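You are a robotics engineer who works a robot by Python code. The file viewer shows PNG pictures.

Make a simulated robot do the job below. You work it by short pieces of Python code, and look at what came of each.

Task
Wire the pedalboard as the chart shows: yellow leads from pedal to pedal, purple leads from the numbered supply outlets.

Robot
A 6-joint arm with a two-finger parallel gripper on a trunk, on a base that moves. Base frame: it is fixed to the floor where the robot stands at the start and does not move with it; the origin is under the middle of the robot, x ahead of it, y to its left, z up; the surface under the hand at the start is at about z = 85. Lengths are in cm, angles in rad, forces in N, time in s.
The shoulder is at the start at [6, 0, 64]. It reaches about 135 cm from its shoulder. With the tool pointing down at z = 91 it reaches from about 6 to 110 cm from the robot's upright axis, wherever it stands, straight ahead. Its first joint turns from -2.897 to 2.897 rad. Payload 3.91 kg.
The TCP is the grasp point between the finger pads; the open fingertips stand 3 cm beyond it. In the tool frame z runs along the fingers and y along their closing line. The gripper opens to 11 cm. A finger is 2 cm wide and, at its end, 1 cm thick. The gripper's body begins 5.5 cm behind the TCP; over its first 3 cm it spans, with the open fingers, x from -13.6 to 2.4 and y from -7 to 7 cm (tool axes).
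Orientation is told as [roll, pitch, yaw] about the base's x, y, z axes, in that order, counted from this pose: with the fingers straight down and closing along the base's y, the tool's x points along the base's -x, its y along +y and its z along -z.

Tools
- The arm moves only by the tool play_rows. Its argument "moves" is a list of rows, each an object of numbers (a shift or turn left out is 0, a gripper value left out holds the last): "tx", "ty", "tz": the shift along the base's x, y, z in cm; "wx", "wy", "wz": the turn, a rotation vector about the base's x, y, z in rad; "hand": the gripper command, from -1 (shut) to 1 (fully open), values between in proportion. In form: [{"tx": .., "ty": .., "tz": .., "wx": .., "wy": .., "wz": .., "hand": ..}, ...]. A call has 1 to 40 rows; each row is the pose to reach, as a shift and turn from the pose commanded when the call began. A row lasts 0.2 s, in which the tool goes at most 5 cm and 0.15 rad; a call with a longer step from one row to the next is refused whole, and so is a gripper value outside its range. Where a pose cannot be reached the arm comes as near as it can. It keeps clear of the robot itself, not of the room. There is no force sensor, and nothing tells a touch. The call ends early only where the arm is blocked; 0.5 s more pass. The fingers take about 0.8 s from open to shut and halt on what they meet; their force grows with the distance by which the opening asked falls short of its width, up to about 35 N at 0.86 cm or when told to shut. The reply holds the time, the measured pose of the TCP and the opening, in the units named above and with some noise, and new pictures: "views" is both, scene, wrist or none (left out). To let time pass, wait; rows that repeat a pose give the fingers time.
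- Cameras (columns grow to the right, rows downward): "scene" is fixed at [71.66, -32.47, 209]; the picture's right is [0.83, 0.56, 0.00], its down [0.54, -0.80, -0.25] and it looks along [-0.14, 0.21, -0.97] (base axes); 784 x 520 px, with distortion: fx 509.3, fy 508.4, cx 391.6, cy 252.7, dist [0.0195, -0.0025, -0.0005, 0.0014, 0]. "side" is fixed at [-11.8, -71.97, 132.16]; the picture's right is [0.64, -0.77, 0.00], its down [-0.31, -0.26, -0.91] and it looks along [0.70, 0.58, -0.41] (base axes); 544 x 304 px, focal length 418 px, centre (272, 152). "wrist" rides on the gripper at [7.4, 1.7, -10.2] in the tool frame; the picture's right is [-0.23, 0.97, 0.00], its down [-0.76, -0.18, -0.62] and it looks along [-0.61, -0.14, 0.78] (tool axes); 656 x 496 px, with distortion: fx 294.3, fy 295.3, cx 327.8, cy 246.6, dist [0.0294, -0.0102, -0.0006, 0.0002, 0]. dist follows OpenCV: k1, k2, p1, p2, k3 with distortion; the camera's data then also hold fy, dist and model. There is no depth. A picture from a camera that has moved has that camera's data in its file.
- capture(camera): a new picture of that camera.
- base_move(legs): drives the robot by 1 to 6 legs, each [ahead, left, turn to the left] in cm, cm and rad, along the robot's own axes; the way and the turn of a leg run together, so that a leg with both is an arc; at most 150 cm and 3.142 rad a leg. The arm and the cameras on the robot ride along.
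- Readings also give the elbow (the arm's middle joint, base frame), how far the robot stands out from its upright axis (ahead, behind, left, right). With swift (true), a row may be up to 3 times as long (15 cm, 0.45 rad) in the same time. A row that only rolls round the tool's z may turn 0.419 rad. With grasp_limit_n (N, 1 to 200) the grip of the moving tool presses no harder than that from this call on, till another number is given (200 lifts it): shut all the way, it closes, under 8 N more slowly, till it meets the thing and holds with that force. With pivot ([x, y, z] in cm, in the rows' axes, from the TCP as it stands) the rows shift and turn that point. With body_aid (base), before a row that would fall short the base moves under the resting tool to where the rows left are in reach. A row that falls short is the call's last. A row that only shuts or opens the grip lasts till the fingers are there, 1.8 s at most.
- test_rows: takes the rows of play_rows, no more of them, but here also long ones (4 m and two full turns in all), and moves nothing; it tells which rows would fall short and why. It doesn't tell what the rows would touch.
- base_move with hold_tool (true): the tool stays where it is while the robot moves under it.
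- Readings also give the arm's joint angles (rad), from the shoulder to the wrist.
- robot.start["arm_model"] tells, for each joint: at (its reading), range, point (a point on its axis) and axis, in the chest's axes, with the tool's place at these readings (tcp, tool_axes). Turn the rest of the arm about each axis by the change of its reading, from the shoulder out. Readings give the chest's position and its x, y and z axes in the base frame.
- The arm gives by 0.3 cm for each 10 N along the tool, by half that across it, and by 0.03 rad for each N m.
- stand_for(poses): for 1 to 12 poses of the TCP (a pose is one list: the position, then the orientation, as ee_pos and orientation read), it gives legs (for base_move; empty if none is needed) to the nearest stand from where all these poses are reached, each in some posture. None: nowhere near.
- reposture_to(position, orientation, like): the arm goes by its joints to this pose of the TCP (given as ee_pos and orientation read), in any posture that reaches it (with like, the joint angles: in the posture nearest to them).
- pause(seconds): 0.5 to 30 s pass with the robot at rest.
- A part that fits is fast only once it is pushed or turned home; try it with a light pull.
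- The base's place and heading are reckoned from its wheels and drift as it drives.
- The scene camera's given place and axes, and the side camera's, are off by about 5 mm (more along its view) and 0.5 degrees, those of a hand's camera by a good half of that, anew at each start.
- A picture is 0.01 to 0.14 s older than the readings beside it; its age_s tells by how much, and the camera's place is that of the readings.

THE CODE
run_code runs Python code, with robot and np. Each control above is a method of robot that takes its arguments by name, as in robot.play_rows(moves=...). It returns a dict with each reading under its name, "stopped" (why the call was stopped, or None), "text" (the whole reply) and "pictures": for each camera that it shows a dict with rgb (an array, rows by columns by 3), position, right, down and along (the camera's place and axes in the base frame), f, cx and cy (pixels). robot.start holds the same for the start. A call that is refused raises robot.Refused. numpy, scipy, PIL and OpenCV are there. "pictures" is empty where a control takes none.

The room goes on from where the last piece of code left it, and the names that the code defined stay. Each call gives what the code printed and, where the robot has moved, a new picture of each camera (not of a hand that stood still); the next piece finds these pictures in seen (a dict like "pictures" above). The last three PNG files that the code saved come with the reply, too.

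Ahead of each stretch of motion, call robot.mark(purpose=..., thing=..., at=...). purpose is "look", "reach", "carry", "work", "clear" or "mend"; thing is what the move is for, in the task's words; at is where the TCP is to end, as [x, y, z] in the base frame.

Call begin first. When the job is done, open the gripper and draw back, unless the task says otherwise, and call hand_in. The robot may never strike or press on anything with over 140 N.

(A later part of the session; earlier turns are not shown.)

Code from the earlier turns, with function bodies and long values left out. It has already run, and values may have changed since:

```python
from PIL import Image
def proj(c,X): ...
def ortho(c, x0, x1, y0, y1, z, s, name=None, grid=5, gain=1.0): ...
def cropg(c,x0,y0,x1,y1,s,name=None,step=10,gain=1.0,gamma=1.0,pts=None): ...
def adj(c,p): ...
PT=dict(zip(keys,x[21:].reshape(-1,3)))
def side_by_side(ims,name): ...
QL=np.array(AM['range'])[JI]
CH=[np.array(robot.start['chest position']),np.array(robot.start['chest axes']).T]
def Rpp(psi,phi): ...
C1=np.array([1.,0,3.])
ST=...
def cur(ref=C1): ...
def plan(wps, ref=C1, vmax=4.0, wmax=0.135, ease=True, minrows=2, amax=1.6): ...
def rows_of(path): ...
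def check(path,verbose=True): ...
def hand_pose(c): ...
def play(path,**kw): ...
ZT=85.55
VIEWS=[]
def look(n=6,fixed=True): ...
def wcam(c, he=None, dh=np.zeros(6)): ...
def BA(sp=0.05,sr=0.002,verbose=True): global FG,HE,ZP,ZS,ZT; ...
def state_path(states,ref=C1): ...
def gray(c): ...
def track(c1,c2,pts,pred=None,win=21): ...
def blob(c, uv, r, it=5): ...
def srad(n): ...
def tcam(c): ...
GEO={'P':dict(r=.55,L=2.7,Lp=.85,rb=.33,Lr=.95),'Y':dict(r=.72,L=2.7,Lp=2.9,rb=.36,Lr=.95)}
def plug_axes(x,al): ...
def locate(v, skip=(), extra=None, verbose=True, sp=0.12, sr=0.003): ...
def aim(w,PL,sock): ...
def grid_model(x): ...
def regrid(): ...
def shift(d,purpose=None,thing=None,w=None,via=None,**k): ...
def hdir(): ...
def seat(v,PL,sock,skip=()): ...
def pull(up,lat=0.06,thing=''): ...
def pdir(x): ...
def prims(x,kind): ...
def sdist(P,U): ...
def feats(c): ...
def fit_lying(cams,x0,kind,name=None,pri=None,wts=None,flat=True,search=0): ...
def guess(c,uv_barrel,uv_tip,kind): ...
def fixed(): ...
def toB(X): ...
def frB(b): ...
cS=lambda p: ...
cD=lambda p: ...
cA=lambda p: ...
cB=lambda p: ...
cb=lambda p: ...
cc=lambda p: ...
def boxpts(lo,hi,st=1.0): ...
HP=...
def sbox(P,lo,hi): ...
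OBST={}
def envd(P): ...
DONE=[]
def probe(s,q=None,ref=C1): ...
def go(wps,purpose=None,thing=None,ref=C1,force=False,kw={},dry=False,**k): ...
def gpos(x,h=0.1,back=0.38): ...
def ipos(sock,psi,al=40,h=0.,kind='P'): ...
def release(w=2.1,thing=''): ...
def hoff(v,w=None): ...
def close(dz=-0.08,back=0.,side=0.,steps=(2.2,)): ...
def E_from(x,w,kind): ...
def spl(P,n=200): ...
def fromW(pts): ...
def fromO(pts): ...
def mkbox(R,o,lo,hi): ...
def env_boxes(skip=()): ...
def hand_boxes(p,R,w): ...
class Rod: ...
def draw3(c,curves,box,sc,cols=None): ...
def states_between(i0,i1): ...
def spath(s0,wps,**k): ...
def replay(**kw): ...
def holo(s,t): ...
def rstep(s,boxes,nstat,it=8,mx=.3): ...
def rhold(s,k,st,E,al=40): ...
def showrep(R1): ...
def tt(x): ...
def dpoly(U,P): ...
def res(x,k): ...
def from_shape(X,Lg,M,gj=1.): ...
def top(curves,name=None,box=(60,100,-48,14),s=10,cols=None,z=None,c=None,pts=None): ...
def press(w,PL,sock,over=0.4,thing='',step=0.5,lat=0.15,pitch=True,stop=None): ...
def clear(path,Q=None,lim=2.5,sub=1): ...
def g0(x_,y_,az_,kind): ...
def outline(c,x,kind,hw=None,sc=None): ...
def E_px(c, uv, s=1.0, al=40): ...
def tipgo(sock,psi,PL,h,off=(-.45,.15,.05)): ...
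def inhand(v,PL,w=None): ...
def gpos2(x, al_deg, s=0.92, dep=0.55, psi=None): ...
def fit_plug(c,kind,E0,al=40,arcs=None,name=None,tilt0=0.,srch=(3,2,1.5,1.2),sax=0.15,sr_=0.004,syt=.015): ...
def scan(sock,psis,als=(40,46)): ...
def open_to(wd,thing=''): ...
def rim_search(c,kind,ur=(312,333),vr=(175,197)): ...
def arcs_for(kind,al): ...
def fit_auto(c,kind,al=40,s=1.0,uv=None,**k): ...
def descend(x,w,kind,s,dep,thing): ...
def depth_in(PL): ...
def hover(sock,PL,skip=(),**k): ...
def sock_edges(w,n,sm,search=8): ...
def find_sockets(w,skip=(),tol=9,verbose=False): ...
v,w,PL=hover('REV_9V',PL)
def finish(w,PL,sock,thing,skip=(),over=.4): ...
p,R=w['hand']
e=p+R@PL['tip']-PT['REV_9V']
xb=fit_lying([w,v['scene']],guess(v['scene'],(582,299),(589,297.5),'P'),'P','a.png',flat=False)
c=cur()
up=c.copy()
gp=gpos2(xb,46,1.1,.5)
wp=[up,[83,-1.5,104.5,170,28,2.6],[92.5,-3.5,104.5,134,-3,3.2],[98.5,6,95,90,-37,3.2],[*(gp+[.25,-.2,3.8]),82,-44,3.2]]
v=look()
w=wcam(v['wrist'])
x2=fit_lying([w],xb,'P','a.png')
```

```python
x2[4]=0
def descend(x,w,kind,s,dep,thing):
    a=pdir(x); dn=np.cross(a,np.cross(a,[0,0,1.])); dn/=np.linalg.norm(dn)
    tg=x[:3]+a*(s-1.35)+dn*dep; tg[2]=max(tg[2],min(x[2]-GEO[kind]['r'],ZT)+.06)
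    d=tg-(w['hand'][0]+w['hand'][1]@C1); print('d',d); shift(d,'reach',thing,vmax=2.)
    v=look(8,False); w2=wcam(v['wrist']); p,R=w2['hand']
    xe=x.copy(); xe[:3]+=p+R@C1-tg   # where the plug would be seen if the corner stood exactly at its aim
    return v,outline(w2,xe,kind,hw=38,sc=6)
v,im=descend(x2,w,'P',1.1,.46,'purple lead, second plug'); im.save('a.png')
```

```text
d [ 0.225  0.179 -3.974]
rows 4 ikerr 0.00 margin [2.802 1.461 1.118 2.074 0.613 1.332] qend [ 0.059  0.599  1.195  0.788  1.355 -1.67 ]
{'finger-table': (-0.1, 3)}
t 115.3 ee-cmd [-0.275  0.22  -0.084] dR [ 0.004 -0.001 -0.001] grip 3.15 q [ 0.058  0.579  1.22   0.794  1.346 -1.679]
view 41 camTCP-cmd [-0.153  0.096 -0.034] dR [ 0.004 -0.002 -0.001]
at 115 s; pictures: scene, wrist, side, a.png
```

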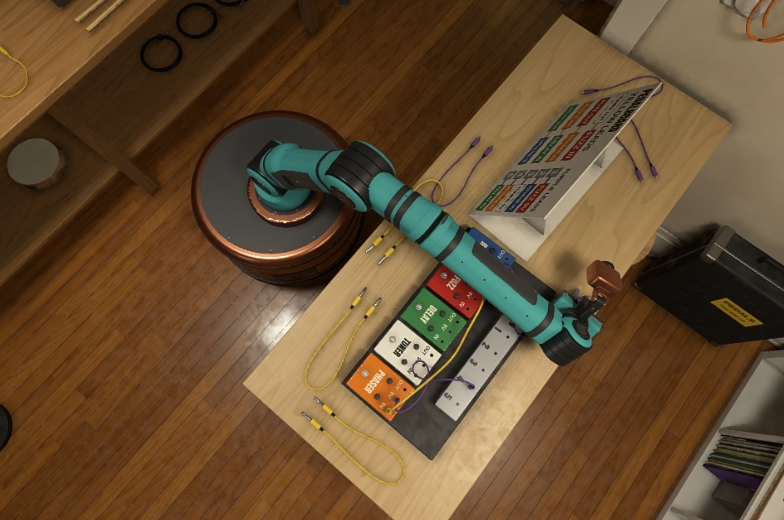

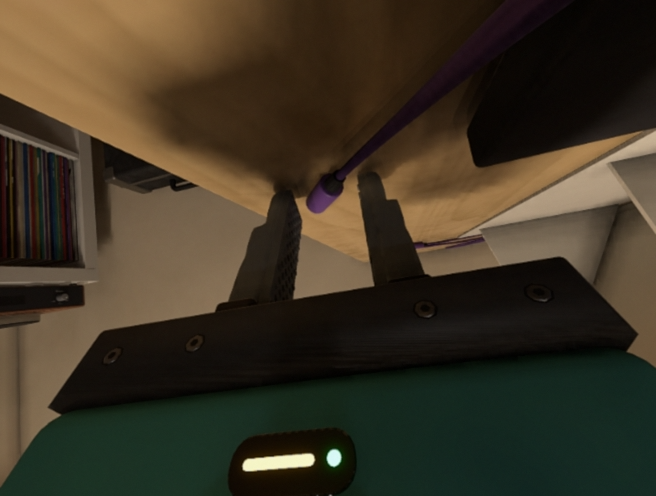

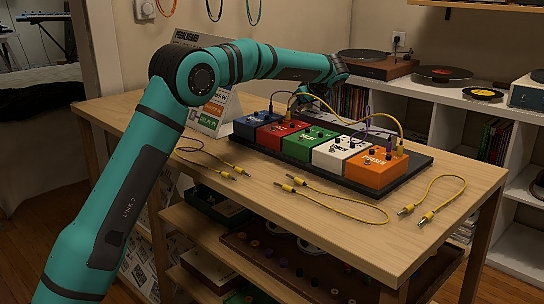

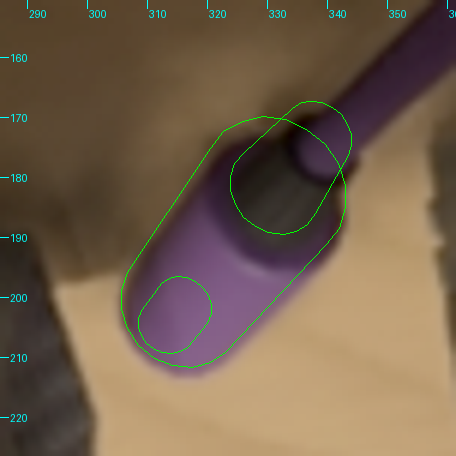

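```python
r=close(0,0,0,steps=(2.2,1.6))
v=look(10,False); PL=fit_auto(v['wrist'],'P',al=46,s=.85,name='a.png')
t=tipgo('S2',57,PL,1.2,(-.4,.1,.08)); print(t)
wp=[[99.5,9,92,81,-38,0],[97,0,103,72,-5,0],[90.5,-10.5,102,60,32,0],[t[0]+.3,t[1]+.4,t[2]+2.5,57,t[4]-2,0],t]
go(wp,dry=True,vmax=3.5,wmax=.13);
```

```text
t 116.7 ee-cmd [-0.315  0.17  -0.104] dR [ 0.008 -0.     0.001] grip 1.05 q [ 0.059  0.579  1.222  0.798  1.346 -1.681]
view 42 camTCP-cmd [-0.271  0.017 -0.035] dR [ 0.006 -0.002 -0.002]
E [1.17  0.069 1.907] axial -0.03 tilt -1.6 ytilt -1.4 tip [-1.279 -0.018  4.407] {'front': (22, 0.09), 'rear': (41, 0.13), 'base': (14, 0.31)}
start [324. 191.] corner ahead of rear face 0.88, axis above corner 0.64
[ 87.87  -14.609  95.359  57.     44.412   0.   ]
rows 17 ikerr 0.00 margin [2.805 1.427 0.666 2.091 0.051 1.354] qend [ 0.002  0.581  1.065 -0.67   1.901 -1.087]
{'finger-table': (1.2, 0), 'finger-supply': (2.3, 16)}
at 117 s; pictures: scene, wrist, side, a.png
```

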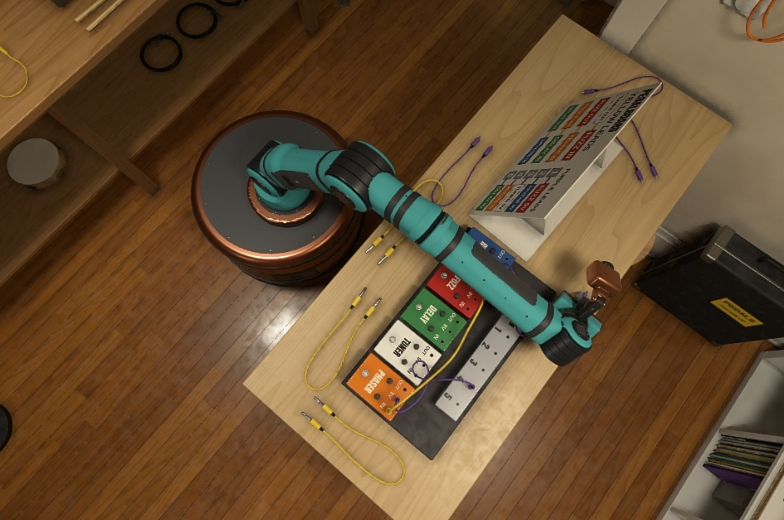

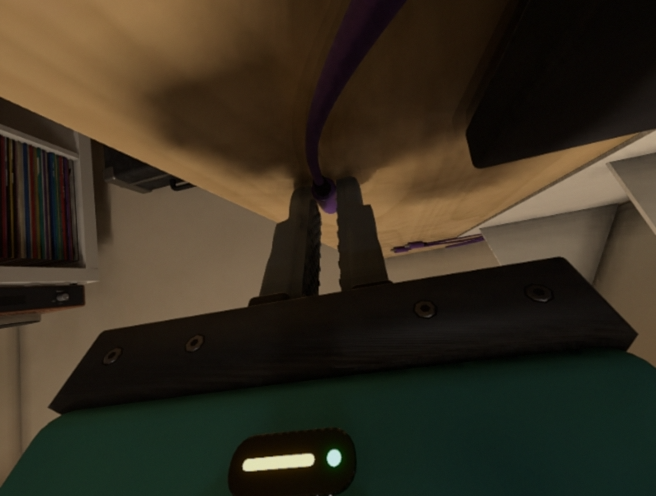

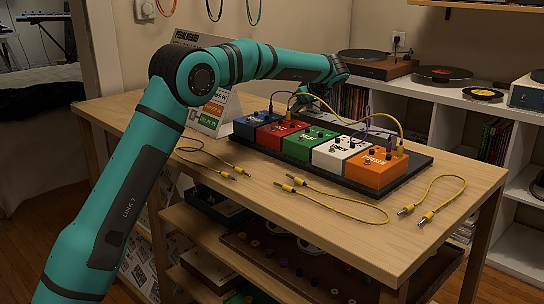

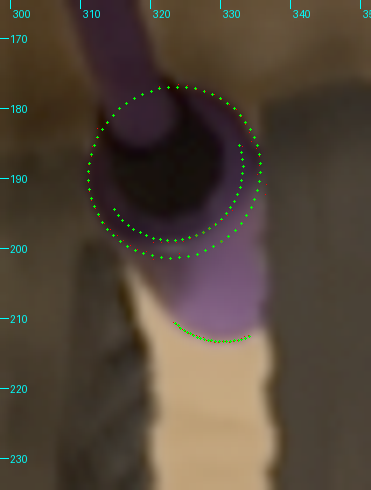

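```python
PL=fit_auto(v['wrist'],'P',al=46,s=.85,uv=(322.3,187.3),srch=(1.5,1.2))
t=tipgo('S2',57,PL,1.3,(-.4,.1,.08))
wp=[[99.5,9,92,81,-38,0],[97,0,103,72,-5,0],[90.5,-10.5,102,61,32,0],[t[0]+.3,t[1]+.4,t[2]+2.5,58,t[4]-3,0],t]
r=go(wp,'carry','purple lead to outlet 2',vmax=3.5,wmax=.13)
v,w,PL=hover('S2',PL,sax=.2)
```

```text
E [1.108 0.031 2.098] axial 0.15 tilt -0.5 ytilt -1.0 tip [-1.388 -0.032  4.55 ] {'front': (22, 0.07), 'rear': (44, 0.18), 'base': (29, 0.16)}
start (322.3, 187.3) corner ahead of rear face 0.70, axis above corner 0.57
rows 17 ikerr 0.00 margin [2.805 1.427 0.666 2.091 0.064 1.354] qend [-0.001  0.586  1.059 -0.688  1.914 -1.092]
{'finger-table': (1.2, 0)}
t 120.7 ee-cmd [-0.216  0.165 -0.298] dR [-0.    -0.001 -0.   ] grip 1.05 q [-0.003  0.564  1.089 -0.686  1.904 -1.08 ]
view 43 camTCP-cmd [-0.193  0.142 -0.156] dR [-0.003 -0.003  0.002]
E [1.095 0.009 2.175] axial 0.06 tilt 1.2 ytilt 0.9 tip [-1.473  0.062  4.552] {'front': (21, 0.12), 'rear': (49, 0.18), 'base': (29, 0.1)}
start [322.818 188.319] corner ahead of rear face 0.64, axis above corner 0.54
dh [-0.272 -0.045  0.068 -0.     0.    -0.001] {'FUZ_9V': [0.0, -0.1], 'FUZ_IN': [-0.1, 0.1], 'DEL_9V': [0.1, 0.0], 'S3': [-0.0, -0.0]}
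tip-socket [-0.102  0.083  1.073] axis [ 0.006  0.03  -1.   ] hand-cmd at tip [-0.454  0.083 -0.086]
at 121 s; pictures: scene, wrist, side, a.png
```

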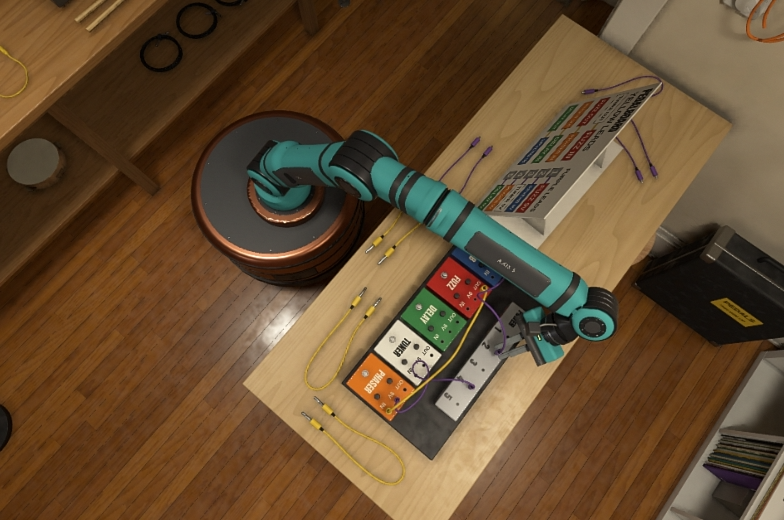

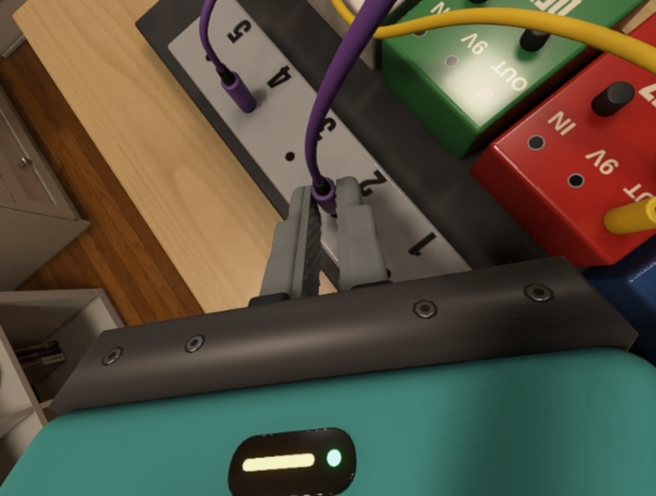

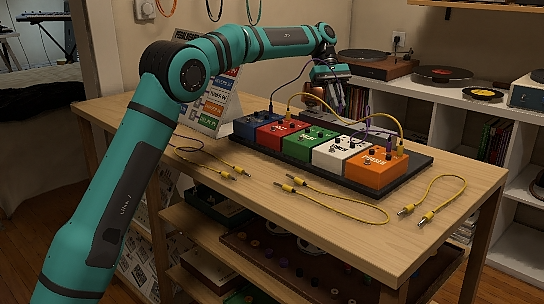

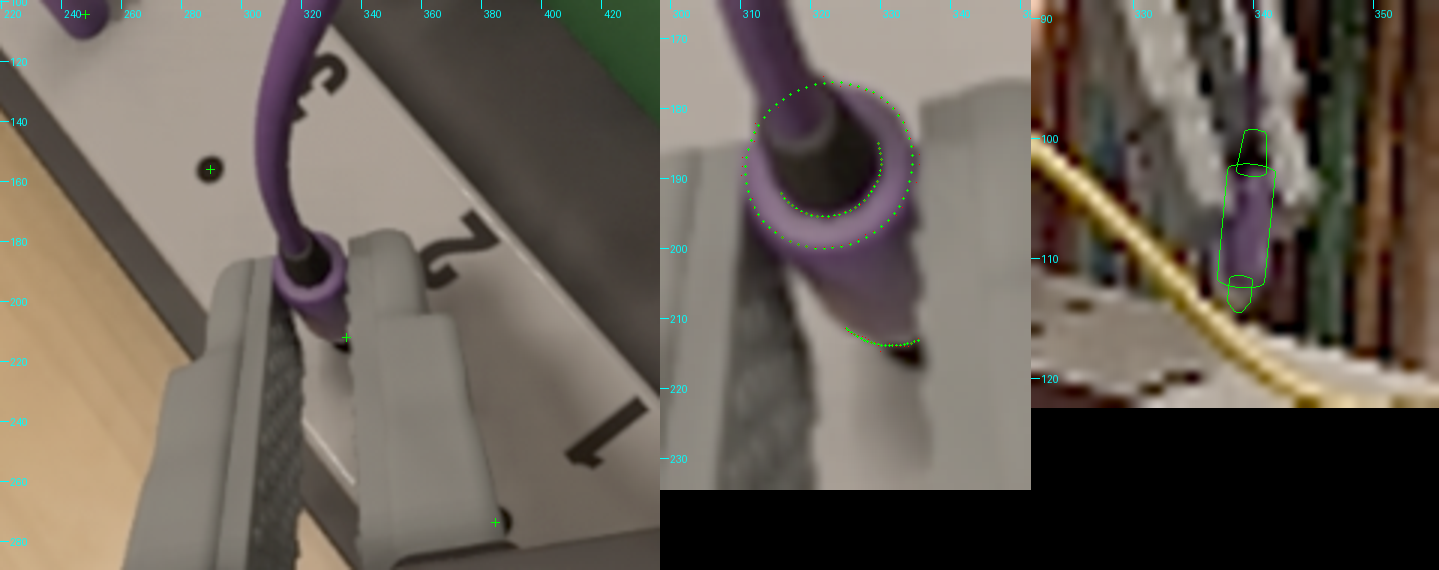

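```python
v=finish(w,PL,'S2','purple lead into outlet 2')
v=fixed(); side_by_side([cropg(v['scene'],450,260,590,390,6,gamma=.7),cropg(v['side'],255,45,375,135,8,gamma=.6)],'c.png')
```

```text
dphi 1.6 {'copper-supply': (1.3, 1), 'finger-supply': (0.3, 1)}
t 122.4 ee-cmd [-0.26   0.189  0.219] dR [-0.009  0.005 -0.001] grip 1.05 q [-0.009  0.576  1.115 -0.709  1.897 -1.063]
view 44 camTCP-cmd [-0.138  0.124  0.254] dR [-0.009  0.003  0.001]
n 4 front face - socket [-0.038  0.014  0.049] axis [-0.015  0.002 -1.   ] hand-cmd [-0.469  0.154  0.364]
give 0.45
E [1.127 0.01  2.14 ] axial -0.05 tilt 2.3 ytilt -0.1 tip [-1.487  0.002  4.468] {'front': (22, 0.1), 'rear': (48, 0.19), 'base': (29, 0.08)}
start [322.442 187.887] corner ahead of rear face 0.69, axis above corner 0.56
t 123.0 ee-cmd [-0.298  0.09  -0.4  ] dR [ 0.002  0.005 -0.002] grip 1.05 q [-0.007  0.574  1.114 -0.7    1.897 -1.065]
view 45 camTCP-cmd [-0.157  0.191 -0.364] dR [0.    0.003 0.   ]
n 4 front face - socket [-0.038  0.016 -0.   ] axis [-0.014  0.01  -1.   ] hand-cmd [-0.507  0.098 -0.285]
pull 0.20, rise -0.05
at 123 s; pictures: scene, wrist, side, b.png, c.png
```

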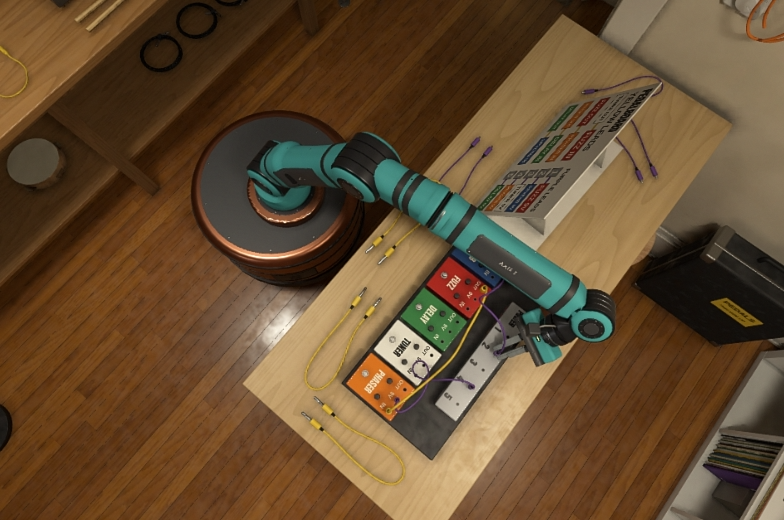

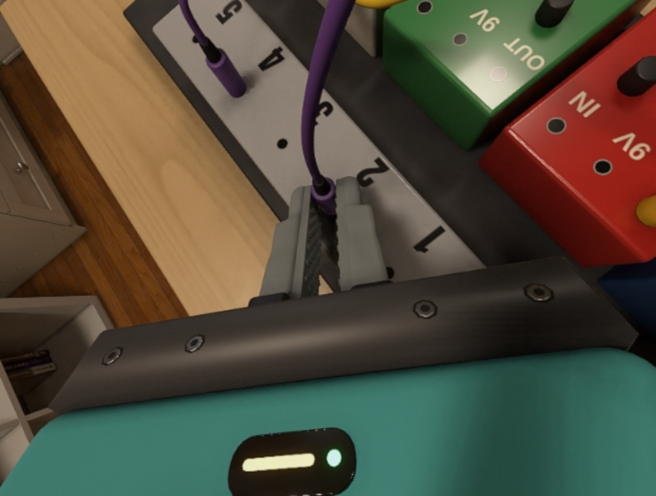

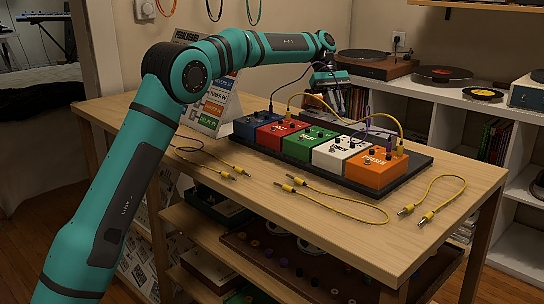

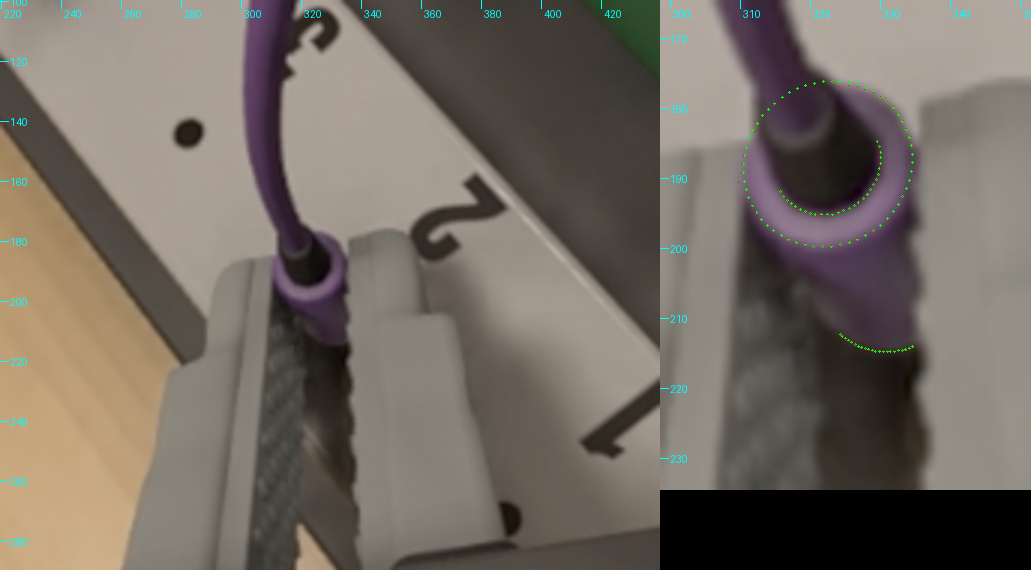

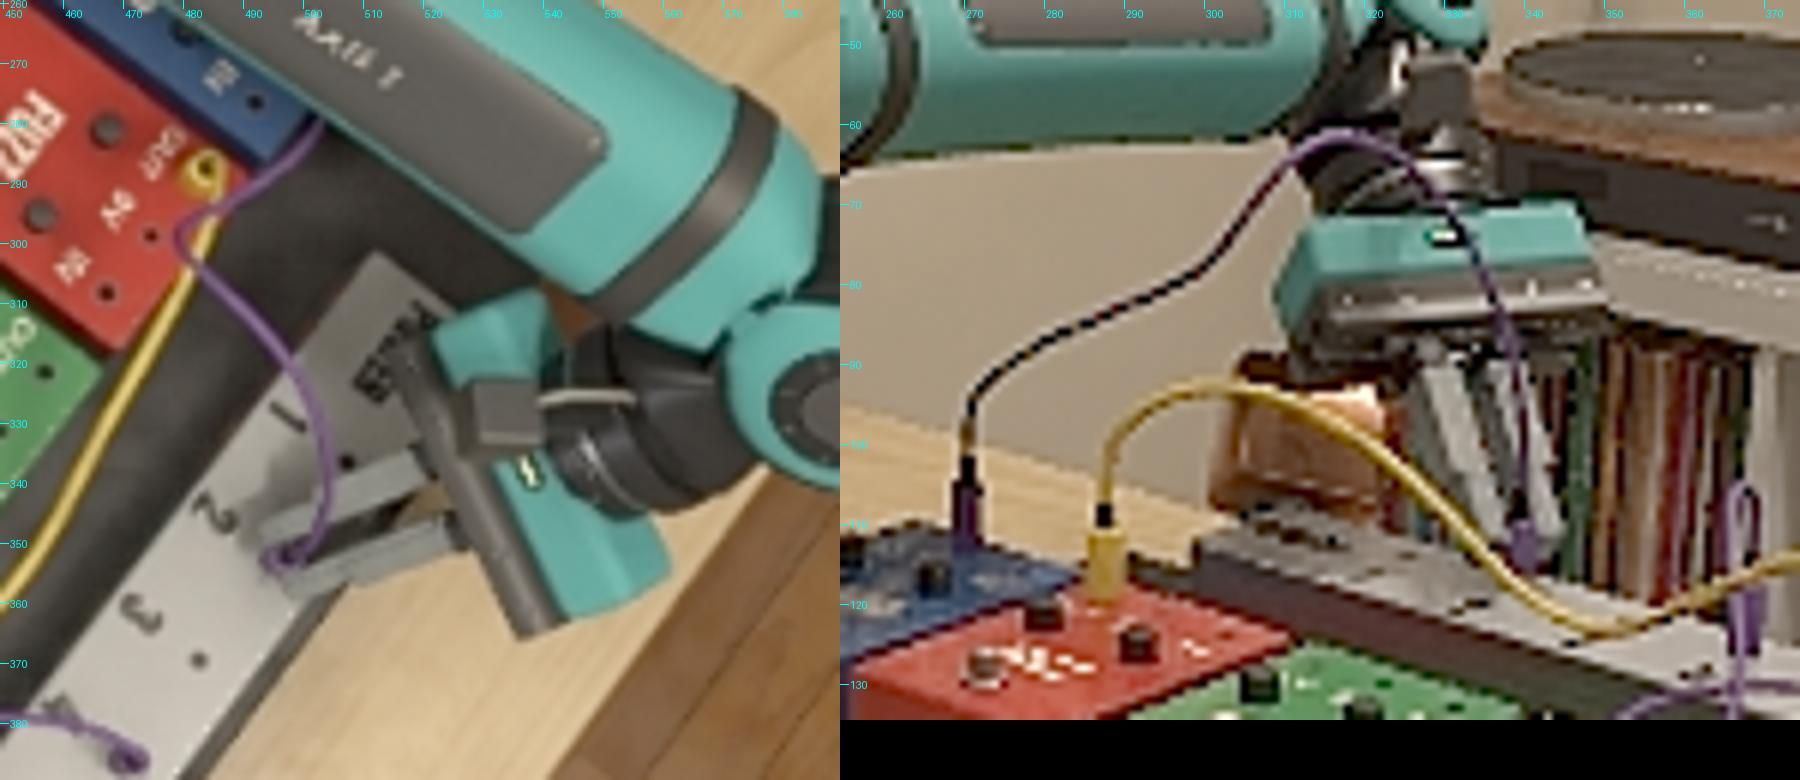

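```python
import inspect, time
names=['cur','hdir','go','shift','play','state_path','probe','clear','scan','ipos','look','fixed','wcam','hoff','g0','guess','fit_lying','gpos2','descend','close','open_to','fit_auto','depth_in','tipgo','hover','locate','aim','seat','press','finish','release','cropg','ortho','outline','side_by_side','proj','onz','tri','fk','ik']
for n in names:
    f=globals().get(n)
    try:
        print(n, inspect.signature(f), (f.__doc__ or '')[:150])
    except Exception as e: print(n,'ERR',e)
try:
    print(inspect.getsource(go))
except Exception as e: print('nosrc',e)
print(DONE, cur())
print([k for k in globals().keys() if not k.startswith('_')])
```

```text
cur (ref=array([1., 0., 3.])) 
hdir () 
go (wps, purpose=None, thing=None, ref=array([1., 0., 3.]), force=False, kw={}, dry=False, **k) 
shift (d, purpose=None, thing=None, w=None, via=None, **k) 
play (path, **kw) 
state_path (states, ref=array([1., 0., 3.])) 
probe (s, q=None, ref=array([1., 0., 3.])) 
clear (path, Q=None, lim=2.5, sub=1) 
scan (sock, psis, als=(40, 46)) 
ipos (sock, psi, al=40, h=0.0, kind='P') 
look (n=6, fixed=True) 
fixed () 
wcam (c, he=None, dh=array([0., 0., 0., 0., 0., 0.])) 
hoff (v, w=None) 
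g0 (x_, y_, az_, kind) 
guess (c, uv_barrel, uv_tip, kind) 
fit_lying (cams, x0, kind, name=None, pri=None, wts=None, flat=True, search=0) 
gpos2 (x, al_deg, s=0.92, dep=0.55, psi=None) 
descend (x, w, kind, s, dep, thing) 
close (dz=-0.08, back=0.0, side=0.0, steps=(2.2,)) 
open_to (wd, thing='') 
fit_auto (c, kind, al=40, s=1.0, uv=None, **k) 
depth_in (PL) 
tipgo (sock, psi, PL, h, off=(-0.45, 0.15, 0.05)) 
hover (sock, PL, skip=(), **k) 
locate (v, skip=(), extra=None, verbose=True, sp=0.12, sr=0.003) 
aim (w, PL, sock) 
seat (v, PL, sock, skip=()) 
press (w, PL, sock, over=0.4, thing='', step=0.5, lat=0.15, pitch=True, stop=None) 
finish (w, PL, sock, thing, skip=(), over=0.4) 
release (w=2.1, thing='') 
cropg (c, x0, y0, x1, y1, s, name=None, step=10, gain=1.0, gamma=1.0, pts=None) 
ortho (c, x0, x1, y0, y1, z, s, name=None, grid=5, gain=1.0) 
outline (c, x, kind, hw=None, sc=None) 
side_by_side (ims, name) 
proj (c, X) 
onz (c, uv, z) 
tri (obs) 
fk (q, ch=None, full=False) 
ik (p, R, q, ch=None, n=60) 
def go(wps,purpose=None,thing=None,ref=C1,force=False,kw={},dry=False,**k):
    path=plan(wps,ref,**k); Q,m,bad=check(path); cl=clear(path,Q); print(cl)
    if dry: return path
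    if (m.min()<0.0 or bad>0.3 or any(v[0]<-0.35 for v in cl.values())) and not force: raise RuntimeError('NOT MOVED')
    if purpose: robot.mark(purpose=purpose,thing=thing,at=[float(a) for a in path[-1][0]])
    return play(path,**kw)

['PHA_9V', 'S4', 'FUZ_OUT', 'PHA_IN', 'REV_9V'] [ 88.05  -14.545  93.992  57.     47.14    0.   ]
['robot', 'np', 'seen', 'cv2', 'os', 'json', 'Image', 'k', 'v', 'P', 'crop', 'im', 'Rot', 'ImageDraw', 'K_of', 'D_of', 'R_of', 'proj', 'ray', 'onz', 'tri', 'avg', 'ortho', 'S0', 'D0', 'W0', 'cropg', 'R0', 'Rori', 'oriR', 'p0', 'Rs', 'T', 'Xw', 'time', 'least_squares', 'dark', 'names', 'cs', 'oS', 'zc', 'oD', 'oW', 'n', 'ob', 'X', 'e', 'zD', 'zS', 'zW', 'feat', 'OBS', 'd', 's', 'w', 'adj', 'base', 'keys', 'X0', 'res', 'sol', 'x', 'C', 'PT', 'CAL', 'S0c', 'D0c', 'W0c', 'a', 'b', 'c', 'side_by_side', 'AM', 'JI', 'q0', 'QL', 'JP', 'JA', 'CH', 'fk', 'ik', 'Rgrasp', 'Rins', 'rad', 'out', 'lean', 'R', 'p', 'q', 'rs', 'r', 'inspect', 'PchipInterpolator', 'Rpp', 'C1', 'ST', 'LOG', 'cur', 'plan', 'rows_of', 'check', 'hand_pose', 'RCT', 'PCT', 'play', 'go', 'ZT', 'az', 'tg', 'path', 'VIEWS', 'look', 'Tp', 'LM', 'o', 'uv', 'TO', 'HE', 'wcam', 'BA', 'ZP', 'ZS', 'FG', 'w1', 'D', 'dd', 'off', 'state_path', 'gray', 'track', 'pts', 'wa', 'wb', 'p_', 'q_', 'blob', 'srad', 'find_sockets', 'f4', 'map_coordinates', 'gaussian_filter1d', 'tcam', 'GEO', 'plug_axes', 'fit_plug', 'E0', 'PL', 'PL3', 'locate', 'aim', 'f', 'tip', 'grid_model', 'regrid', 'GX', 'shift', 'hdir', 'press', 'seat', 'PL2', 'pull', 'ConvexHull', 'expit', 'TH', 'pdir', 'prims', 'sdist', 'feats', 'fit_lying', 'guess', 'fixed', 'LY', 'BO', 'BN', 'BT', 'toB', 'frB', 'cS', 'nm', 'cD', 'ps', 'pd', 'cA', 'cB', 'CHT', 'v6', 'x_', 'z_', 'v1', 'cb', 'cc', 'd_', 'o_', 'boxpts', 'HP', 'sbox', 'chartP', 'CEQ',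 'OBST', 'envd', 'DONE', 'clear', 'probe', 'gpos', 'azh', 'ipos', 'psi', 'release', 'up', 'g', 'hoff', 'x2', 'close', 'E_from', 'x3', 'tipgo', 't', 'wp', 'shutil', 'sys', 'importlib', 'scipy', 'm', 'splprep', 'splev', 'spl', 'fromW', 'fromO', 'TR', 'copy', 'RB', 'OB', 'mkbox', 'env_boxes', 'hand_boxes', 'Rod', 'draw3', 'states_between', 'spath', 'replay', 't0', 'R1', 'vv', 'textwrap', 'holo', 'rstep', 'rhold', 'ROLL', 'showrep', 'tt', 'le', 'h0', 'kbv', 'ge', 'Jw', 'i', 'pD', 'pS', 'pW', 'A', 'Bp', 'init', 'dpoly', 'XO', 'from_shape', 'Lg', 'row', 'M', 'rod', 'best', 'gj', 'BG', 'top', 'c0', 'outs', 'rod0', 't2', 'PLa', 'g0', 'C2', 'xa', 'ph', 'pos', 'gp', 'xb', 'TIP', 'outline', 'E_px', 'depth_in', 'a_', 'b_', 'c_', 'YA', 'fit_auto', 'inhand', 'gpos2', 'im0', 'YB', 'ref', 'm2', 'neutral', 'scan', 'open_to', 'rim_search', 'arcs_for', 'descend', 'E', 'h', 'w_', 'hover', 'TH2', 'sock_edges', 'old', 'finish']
at 123 s; pictures: none, as the robot has not moved
```

```python
print(ST); print(CH); print(OBST)
v=look(4)
print(v.keys())
ortho(v['scene'],40,110,-60,80,ZT+0.5,9,'a.png')
Image.fromarray(np.clip(v['side']['rgb'],0,255).astype(np.uint8)).resize((1632,912),Image.LANCZOS).save('b.png')
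```

```text
{'p': array([ 89.618, -12.13 ,  95.3  ]), 'R': array([[-0.37 , -0.839, -0.399],
       [-0.57 ,  0.545, -0.615],
       [ 0.733, -0.   , -0.68 ]]), 'psi': np.float64(57.0), 'phi': np.float64(47.13959022684629), 'w': np.float64(0.0), 'q': array([-0.007,  0.574,  1.114, -0.7  ,  1.897, -1.065]), 'r': {'stopped': None, 'text': "clock: 123.0\nee_pos: [89.32, -12.04, 94.9]\norientation: [0.008, 0.824, 0.999]\ngrip_width: 1.05\njoint angles: [-0.007, 0.574, 0.0, 1.114, -0.7, 1.897, -1.065]\nelbow: [42.21, 0.29, 111.3]\njoints allow a turn about the tool's z of: [3.665, -1.396]\nrobot x, y, heading: [0.15, 0.32, -0.002]\nstands out: [103.0, 30.4, 30.5, 30.5]\nchest position: [6.37, -0.06, 63.9]\nchest axes: [[1.0, -0.0002, -0.0059], [0.0002, 1.0, 0.0002], [0.0059, -0.0002, 1.0]]", 'clock': 123.0, 'ee_pos': [89.32, -12.04, 94.9], 'orientation': [0.008, 0.824, 0.999], 'grip_width': 1.05, 'joint angles': [-0.007, 0.574, 0.0, 1.114, -0.7, 1.897, -1.065], 'elbow': [42.21, 0.29, 111.3], "joints allow a turn about the tool's z of": [3.665, -1.396], 'robot x, y, heading': [0.15, 0.32, -0.002], 'stands out': [103.0, 30.4, 30.5, 30.5], 'chest position': [6.37, -0.06, 63.9], 'chest axes': [[1.0, -0.0002, -0.0059], [0.0002, 1.0, 0.0002], [0.0059, -0.0002, 1.0]], 'pictures': {}}}
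[array([ 6.04, -0.07, 63.91]), array([[ 1.   ,  0.   ,  0.002],
       [ 0.   ,  1.   , -0.001],
       [-0.002,  0.001,  1.   ]])]
{}
view 46 camTCP-cmd [-0.157  0.191 -0.364] dR [0.    0.003 0.   ]
dict_keys(['wrist', 'cmd', 'r', 'scene0', 'scene', 'side0', 'side', 'hand'])
at 123 s; pictures: a.png, b.png
```

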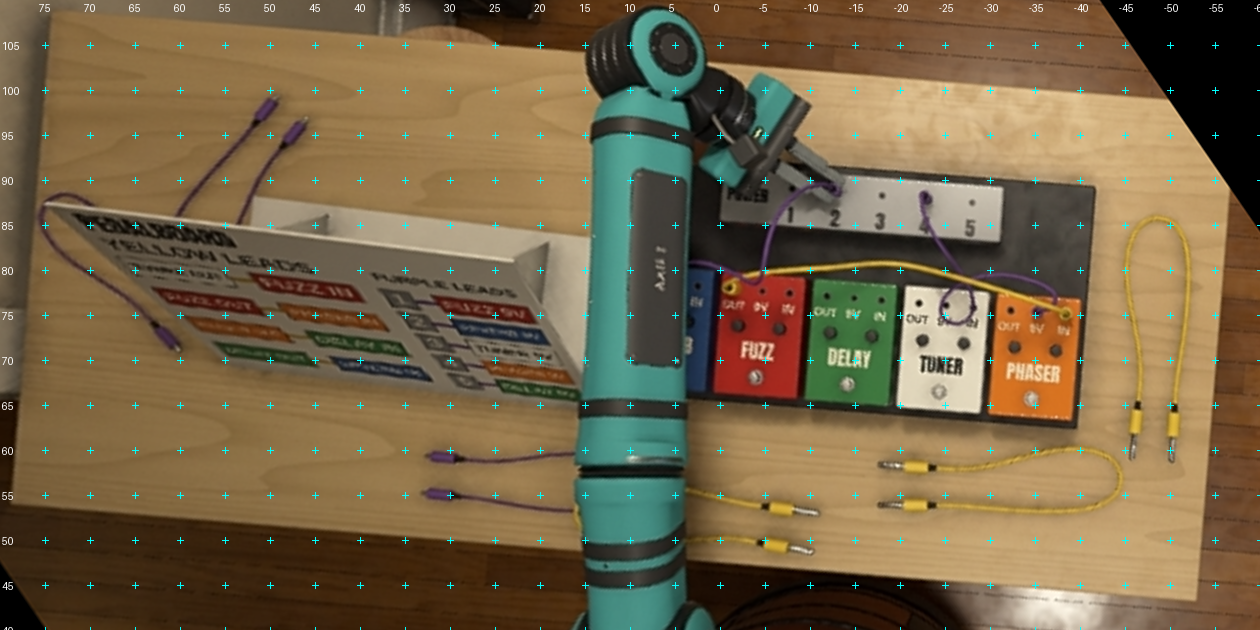

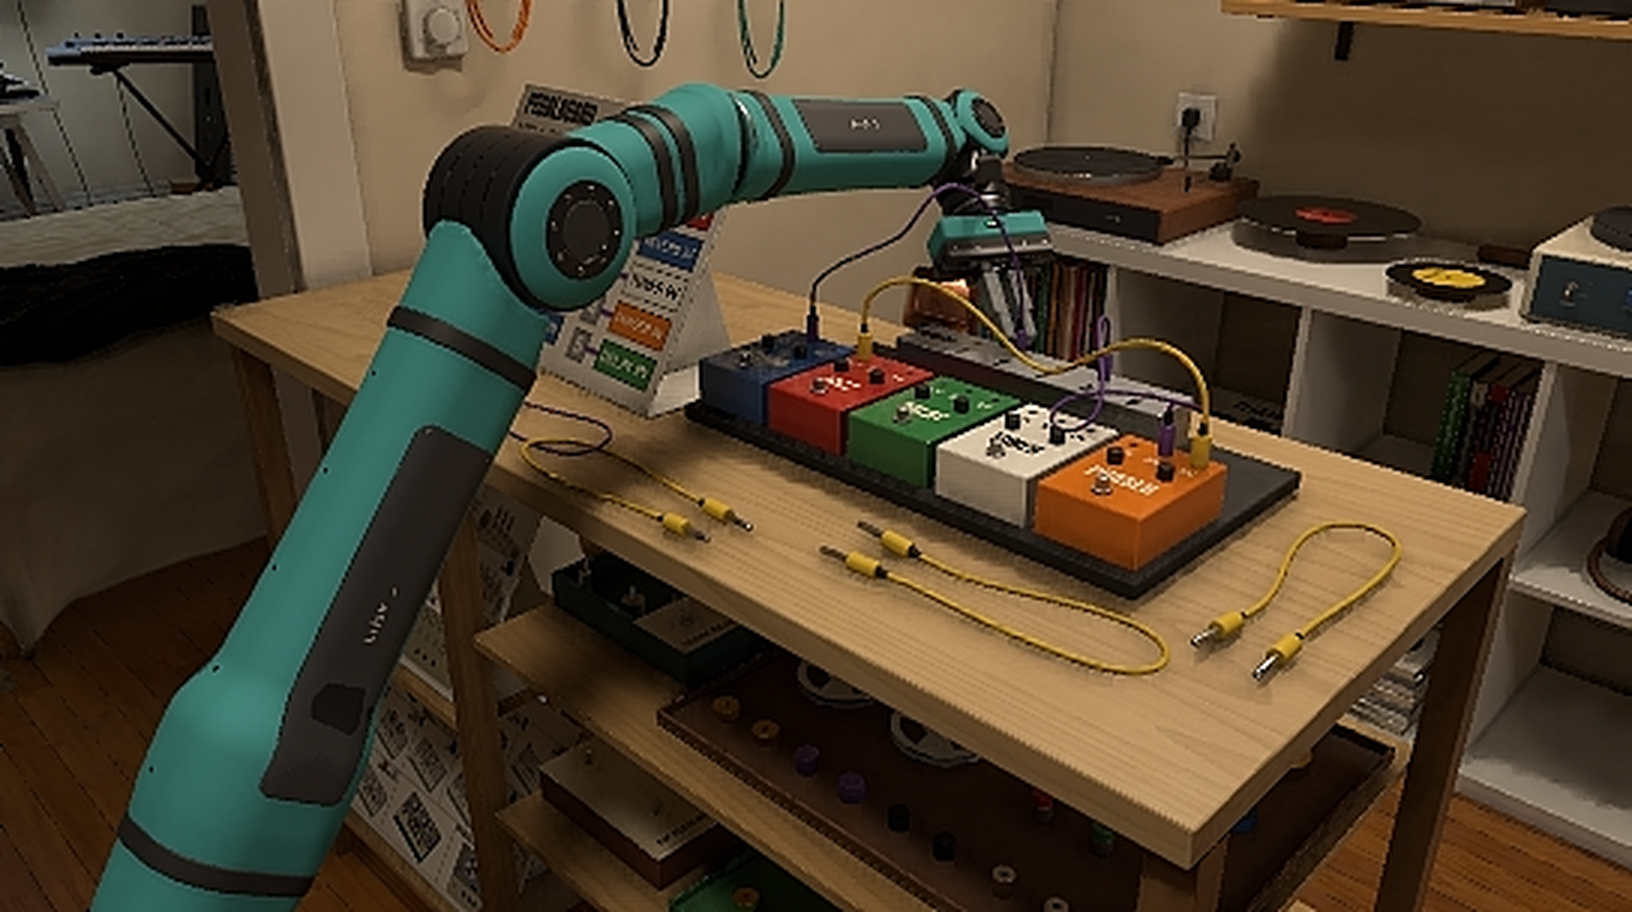

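```python
print({k:(v_.min(0).round(1),v_.max(0).round(1)) for k,v_ in HP.items()})
print(QL)
print({k:np.round(v_,2).tolist() for k,v_ in PT.items()})
print([(i,np.round(V['cmd'][0],0).tolist(),'scene' in V) for i,V in enumerate(VIEWS)])
```

```text
{'body': (array([ -4.8,  -7.3, -11. ]), array([ 2.4,  7.3, -5.5])), 'copper': (array([-13.6,  -3.5, -15. ]), array([-3. ,  4.5, -5.5])), 'cam': (array([  3. ,   0.3, -15. ]), array([10.2,  3.4, -9.5]))}
[[-2.862  2.862]
 [-1.466  2.059]
 [ 0.035  2.566]
 [-2.862  2.862]
 [-2.007  2.007]
 [-3.002  3.002]]
{'P1a_b': [45.74, -48.68, 85.83], 'P1b_b': [49.78, -49.12, 85.85], 'Y1a_b': [53.85, -21.72, 85.96], 'Y1b_b': [58.11, -21.78, 85.98], 'Y2a_b': [49.44, -6.11, 85.98], 'Y2b_b': [53.47, -6.9, 85.96], 'Y3a_b': [62.96, -50.44, 85.99], 'Y3b_b': [63.28, -46.27, 85.99], 'P1a_t': [45.41, -50.8, 85.84], 'P1b_t': [49.53, -51.23, 85.88], 'Y1a_t': [53.85, -17.55, 85.86], 'Y1b_t': [58.46, -17.62, 86.32], 'Y2a_t': [48.79, -10.51, 86.39], 'Y2b_t': [52.79, -11.17, 85.84], 'Y3a_t': [58.55, -50.13, 85.79], 'Y3b_t': [58.89, -45.64, 86.37], 'P1a_r': [46.07, -46.4, 85.78], 'P1b_r': [50.05, -46.85, 85.82], 'Y1a_r': [53.83, -23.97, 85.91], 'Y1b_r': [57.98, -23.96, 85.82], 'corner': [43.14, -52.99, 85.15], 'REV_OUT': [78.35, 6.52, 91.64], 'REV_9V': [78.12, 3.64, 91.64], 'REV_IN': [77.9, 0.76, 91.64], 'FUZ_OUT': [77.59, -3.2, 91.64], 'FUZ_9V': [77.37, -6.08, 91.64], 'FUZ_IN': [77.14, -8.97, 91.64], 'DEL_OUT': [76.83, -12.93, 91.64], 'DEL_9V': [76.61, -15.81, 91.64], 'DEL_IN': [76.38, -18.69, 91.64], 'TUN_OUT': [76.07, -22.65, 91.64], 'TUN_9V': [75.85, -25.53, 91.64], 'TUN_IN': [75.62, -28.42, 91.64], 'PHA_OUT': [75.32, -32.38, 91.64], 'PHA_9V': [75.09, -35.26, 91.64], 'PHA_IN': [74.87, -38.14, 91.64], 'S1': [88.21, -9.22, 91.64], 'S2': [87.84, -13.98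, 91.64], 'S3': [87.46, -18.74, 91.64], 'S4': [87.09, -23.5, 91.64], 'S5': [86.72, -28.27, 91.64], 'P1a_e': [45.94, -47.36, 85.82], 'P1a_f': [45.53, -50.01, 85.82], 'P1b_e': [49.93, -47.79, 85.84], 'P1b_f': [49.63, -50.45, 85.85]}
[(0, [48.0, -36.0, 116.0], True), (1, [46.0, -46.0, 94.0], True), (2, [46.0, -47.0, 88.0], True), (3, [46.0, -47.0, 88.0], True), (4, [70.0, -35.0, 100.0], True), (5, [73.0, -35.0, 96.0], True), (6, [73.0, -35.0, 95.0], True), (7, [73.0, -35.0, 95.0], False), (8, [54.0, -48.0, 93.0], True), (9, [54.0, -48.0, 88.0], True), (10, [54.0, -48.0, 88.0], True), (11, [88.0, -26.0, 97.0], True), (12, [88.0, -26.0, 95.0], True), (13, [88.0, -26.0, 95.0], False), (14, [100.0, 13.0, 92.0], True), (15, [98.0, -31.0, 89.0], True), (16, [98.0, -25.0, 88.0], True), (17, [98.0, -25.0, 88.0], True), (18, [98.0, -25.0, 88.0], True), (19, [76.0, -4.0, 99.0], True), (20, [76.0, -3.0, 94.0], True), (21, [76.0, -3.0, 95.0], True), (22, [90.0, 12.0, 93.0], True), (23, [90.0, 12.0, 89.0], False), (24, [90.0, 12.0, 89.0], False), (25, [73.0, -38.0, 99.0], True), (26, [74.0, -37.0, 105.0], True), (27, [73.0, -38.0, 99.0], True), (28, [73.0, -38.0, 94.0], True), (29, [73.0, -38.0, 95.0], False), (30, [95.0, 18.0, 92.0], True), (31, [94.0, 18.0, 88.0], False), (32, [100.0, -7.0, 89.0], True), (33, [95.0, 9.0, 92.0], True), (34, [95.0, 9.0, 88.0], False), (35, [95.0, 9.0, 88.0], False), (36, [76.0, 4.0, 97.0], True), (37, [76.0, 4.0, 96.0], True), (38, [76.0, 4.0, 94.0], True), (39, [76.0, 4.0, 95.0], False), (40, [99.0, 9.0, 92.0], True), (41, [99.0, 9.0, 88.0], False), (42, [99.0, 9.0, 88.0], False), (43, [89.0, -12.0, 97.0], True), (44, [90.0, -12.0, 95.0], True), (45, [90.0, -12.0, 95.0], False), (46, [90.0, -12.0, 95.0], True)]
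at 123 s; pictures: none, as the robot has not moved
```

```python
ims=[ortho(VIEWS[i]['scene'],42,72,-14,40,ZT+0.3,16,gain=1.2) for i in (3,10,27)]
W_=Image.new('RGB',(ims[0].width*2,ims[0].height*2))
for i,im in enumerate(ims): W_.paste(im,((i%2)*im.width,(i//2)*im.height))
W_.save('a.png')
cropg(VIEWS[46]['side'],150,115,270,190,12,'b.png',gamma=.8)
ortho(VIEWS[10]['scene'],40,110,-60,80,ZT+0.5,12,'c.png')
```

```text
at 123 s; pictures: a.png, b.png, c.png
```

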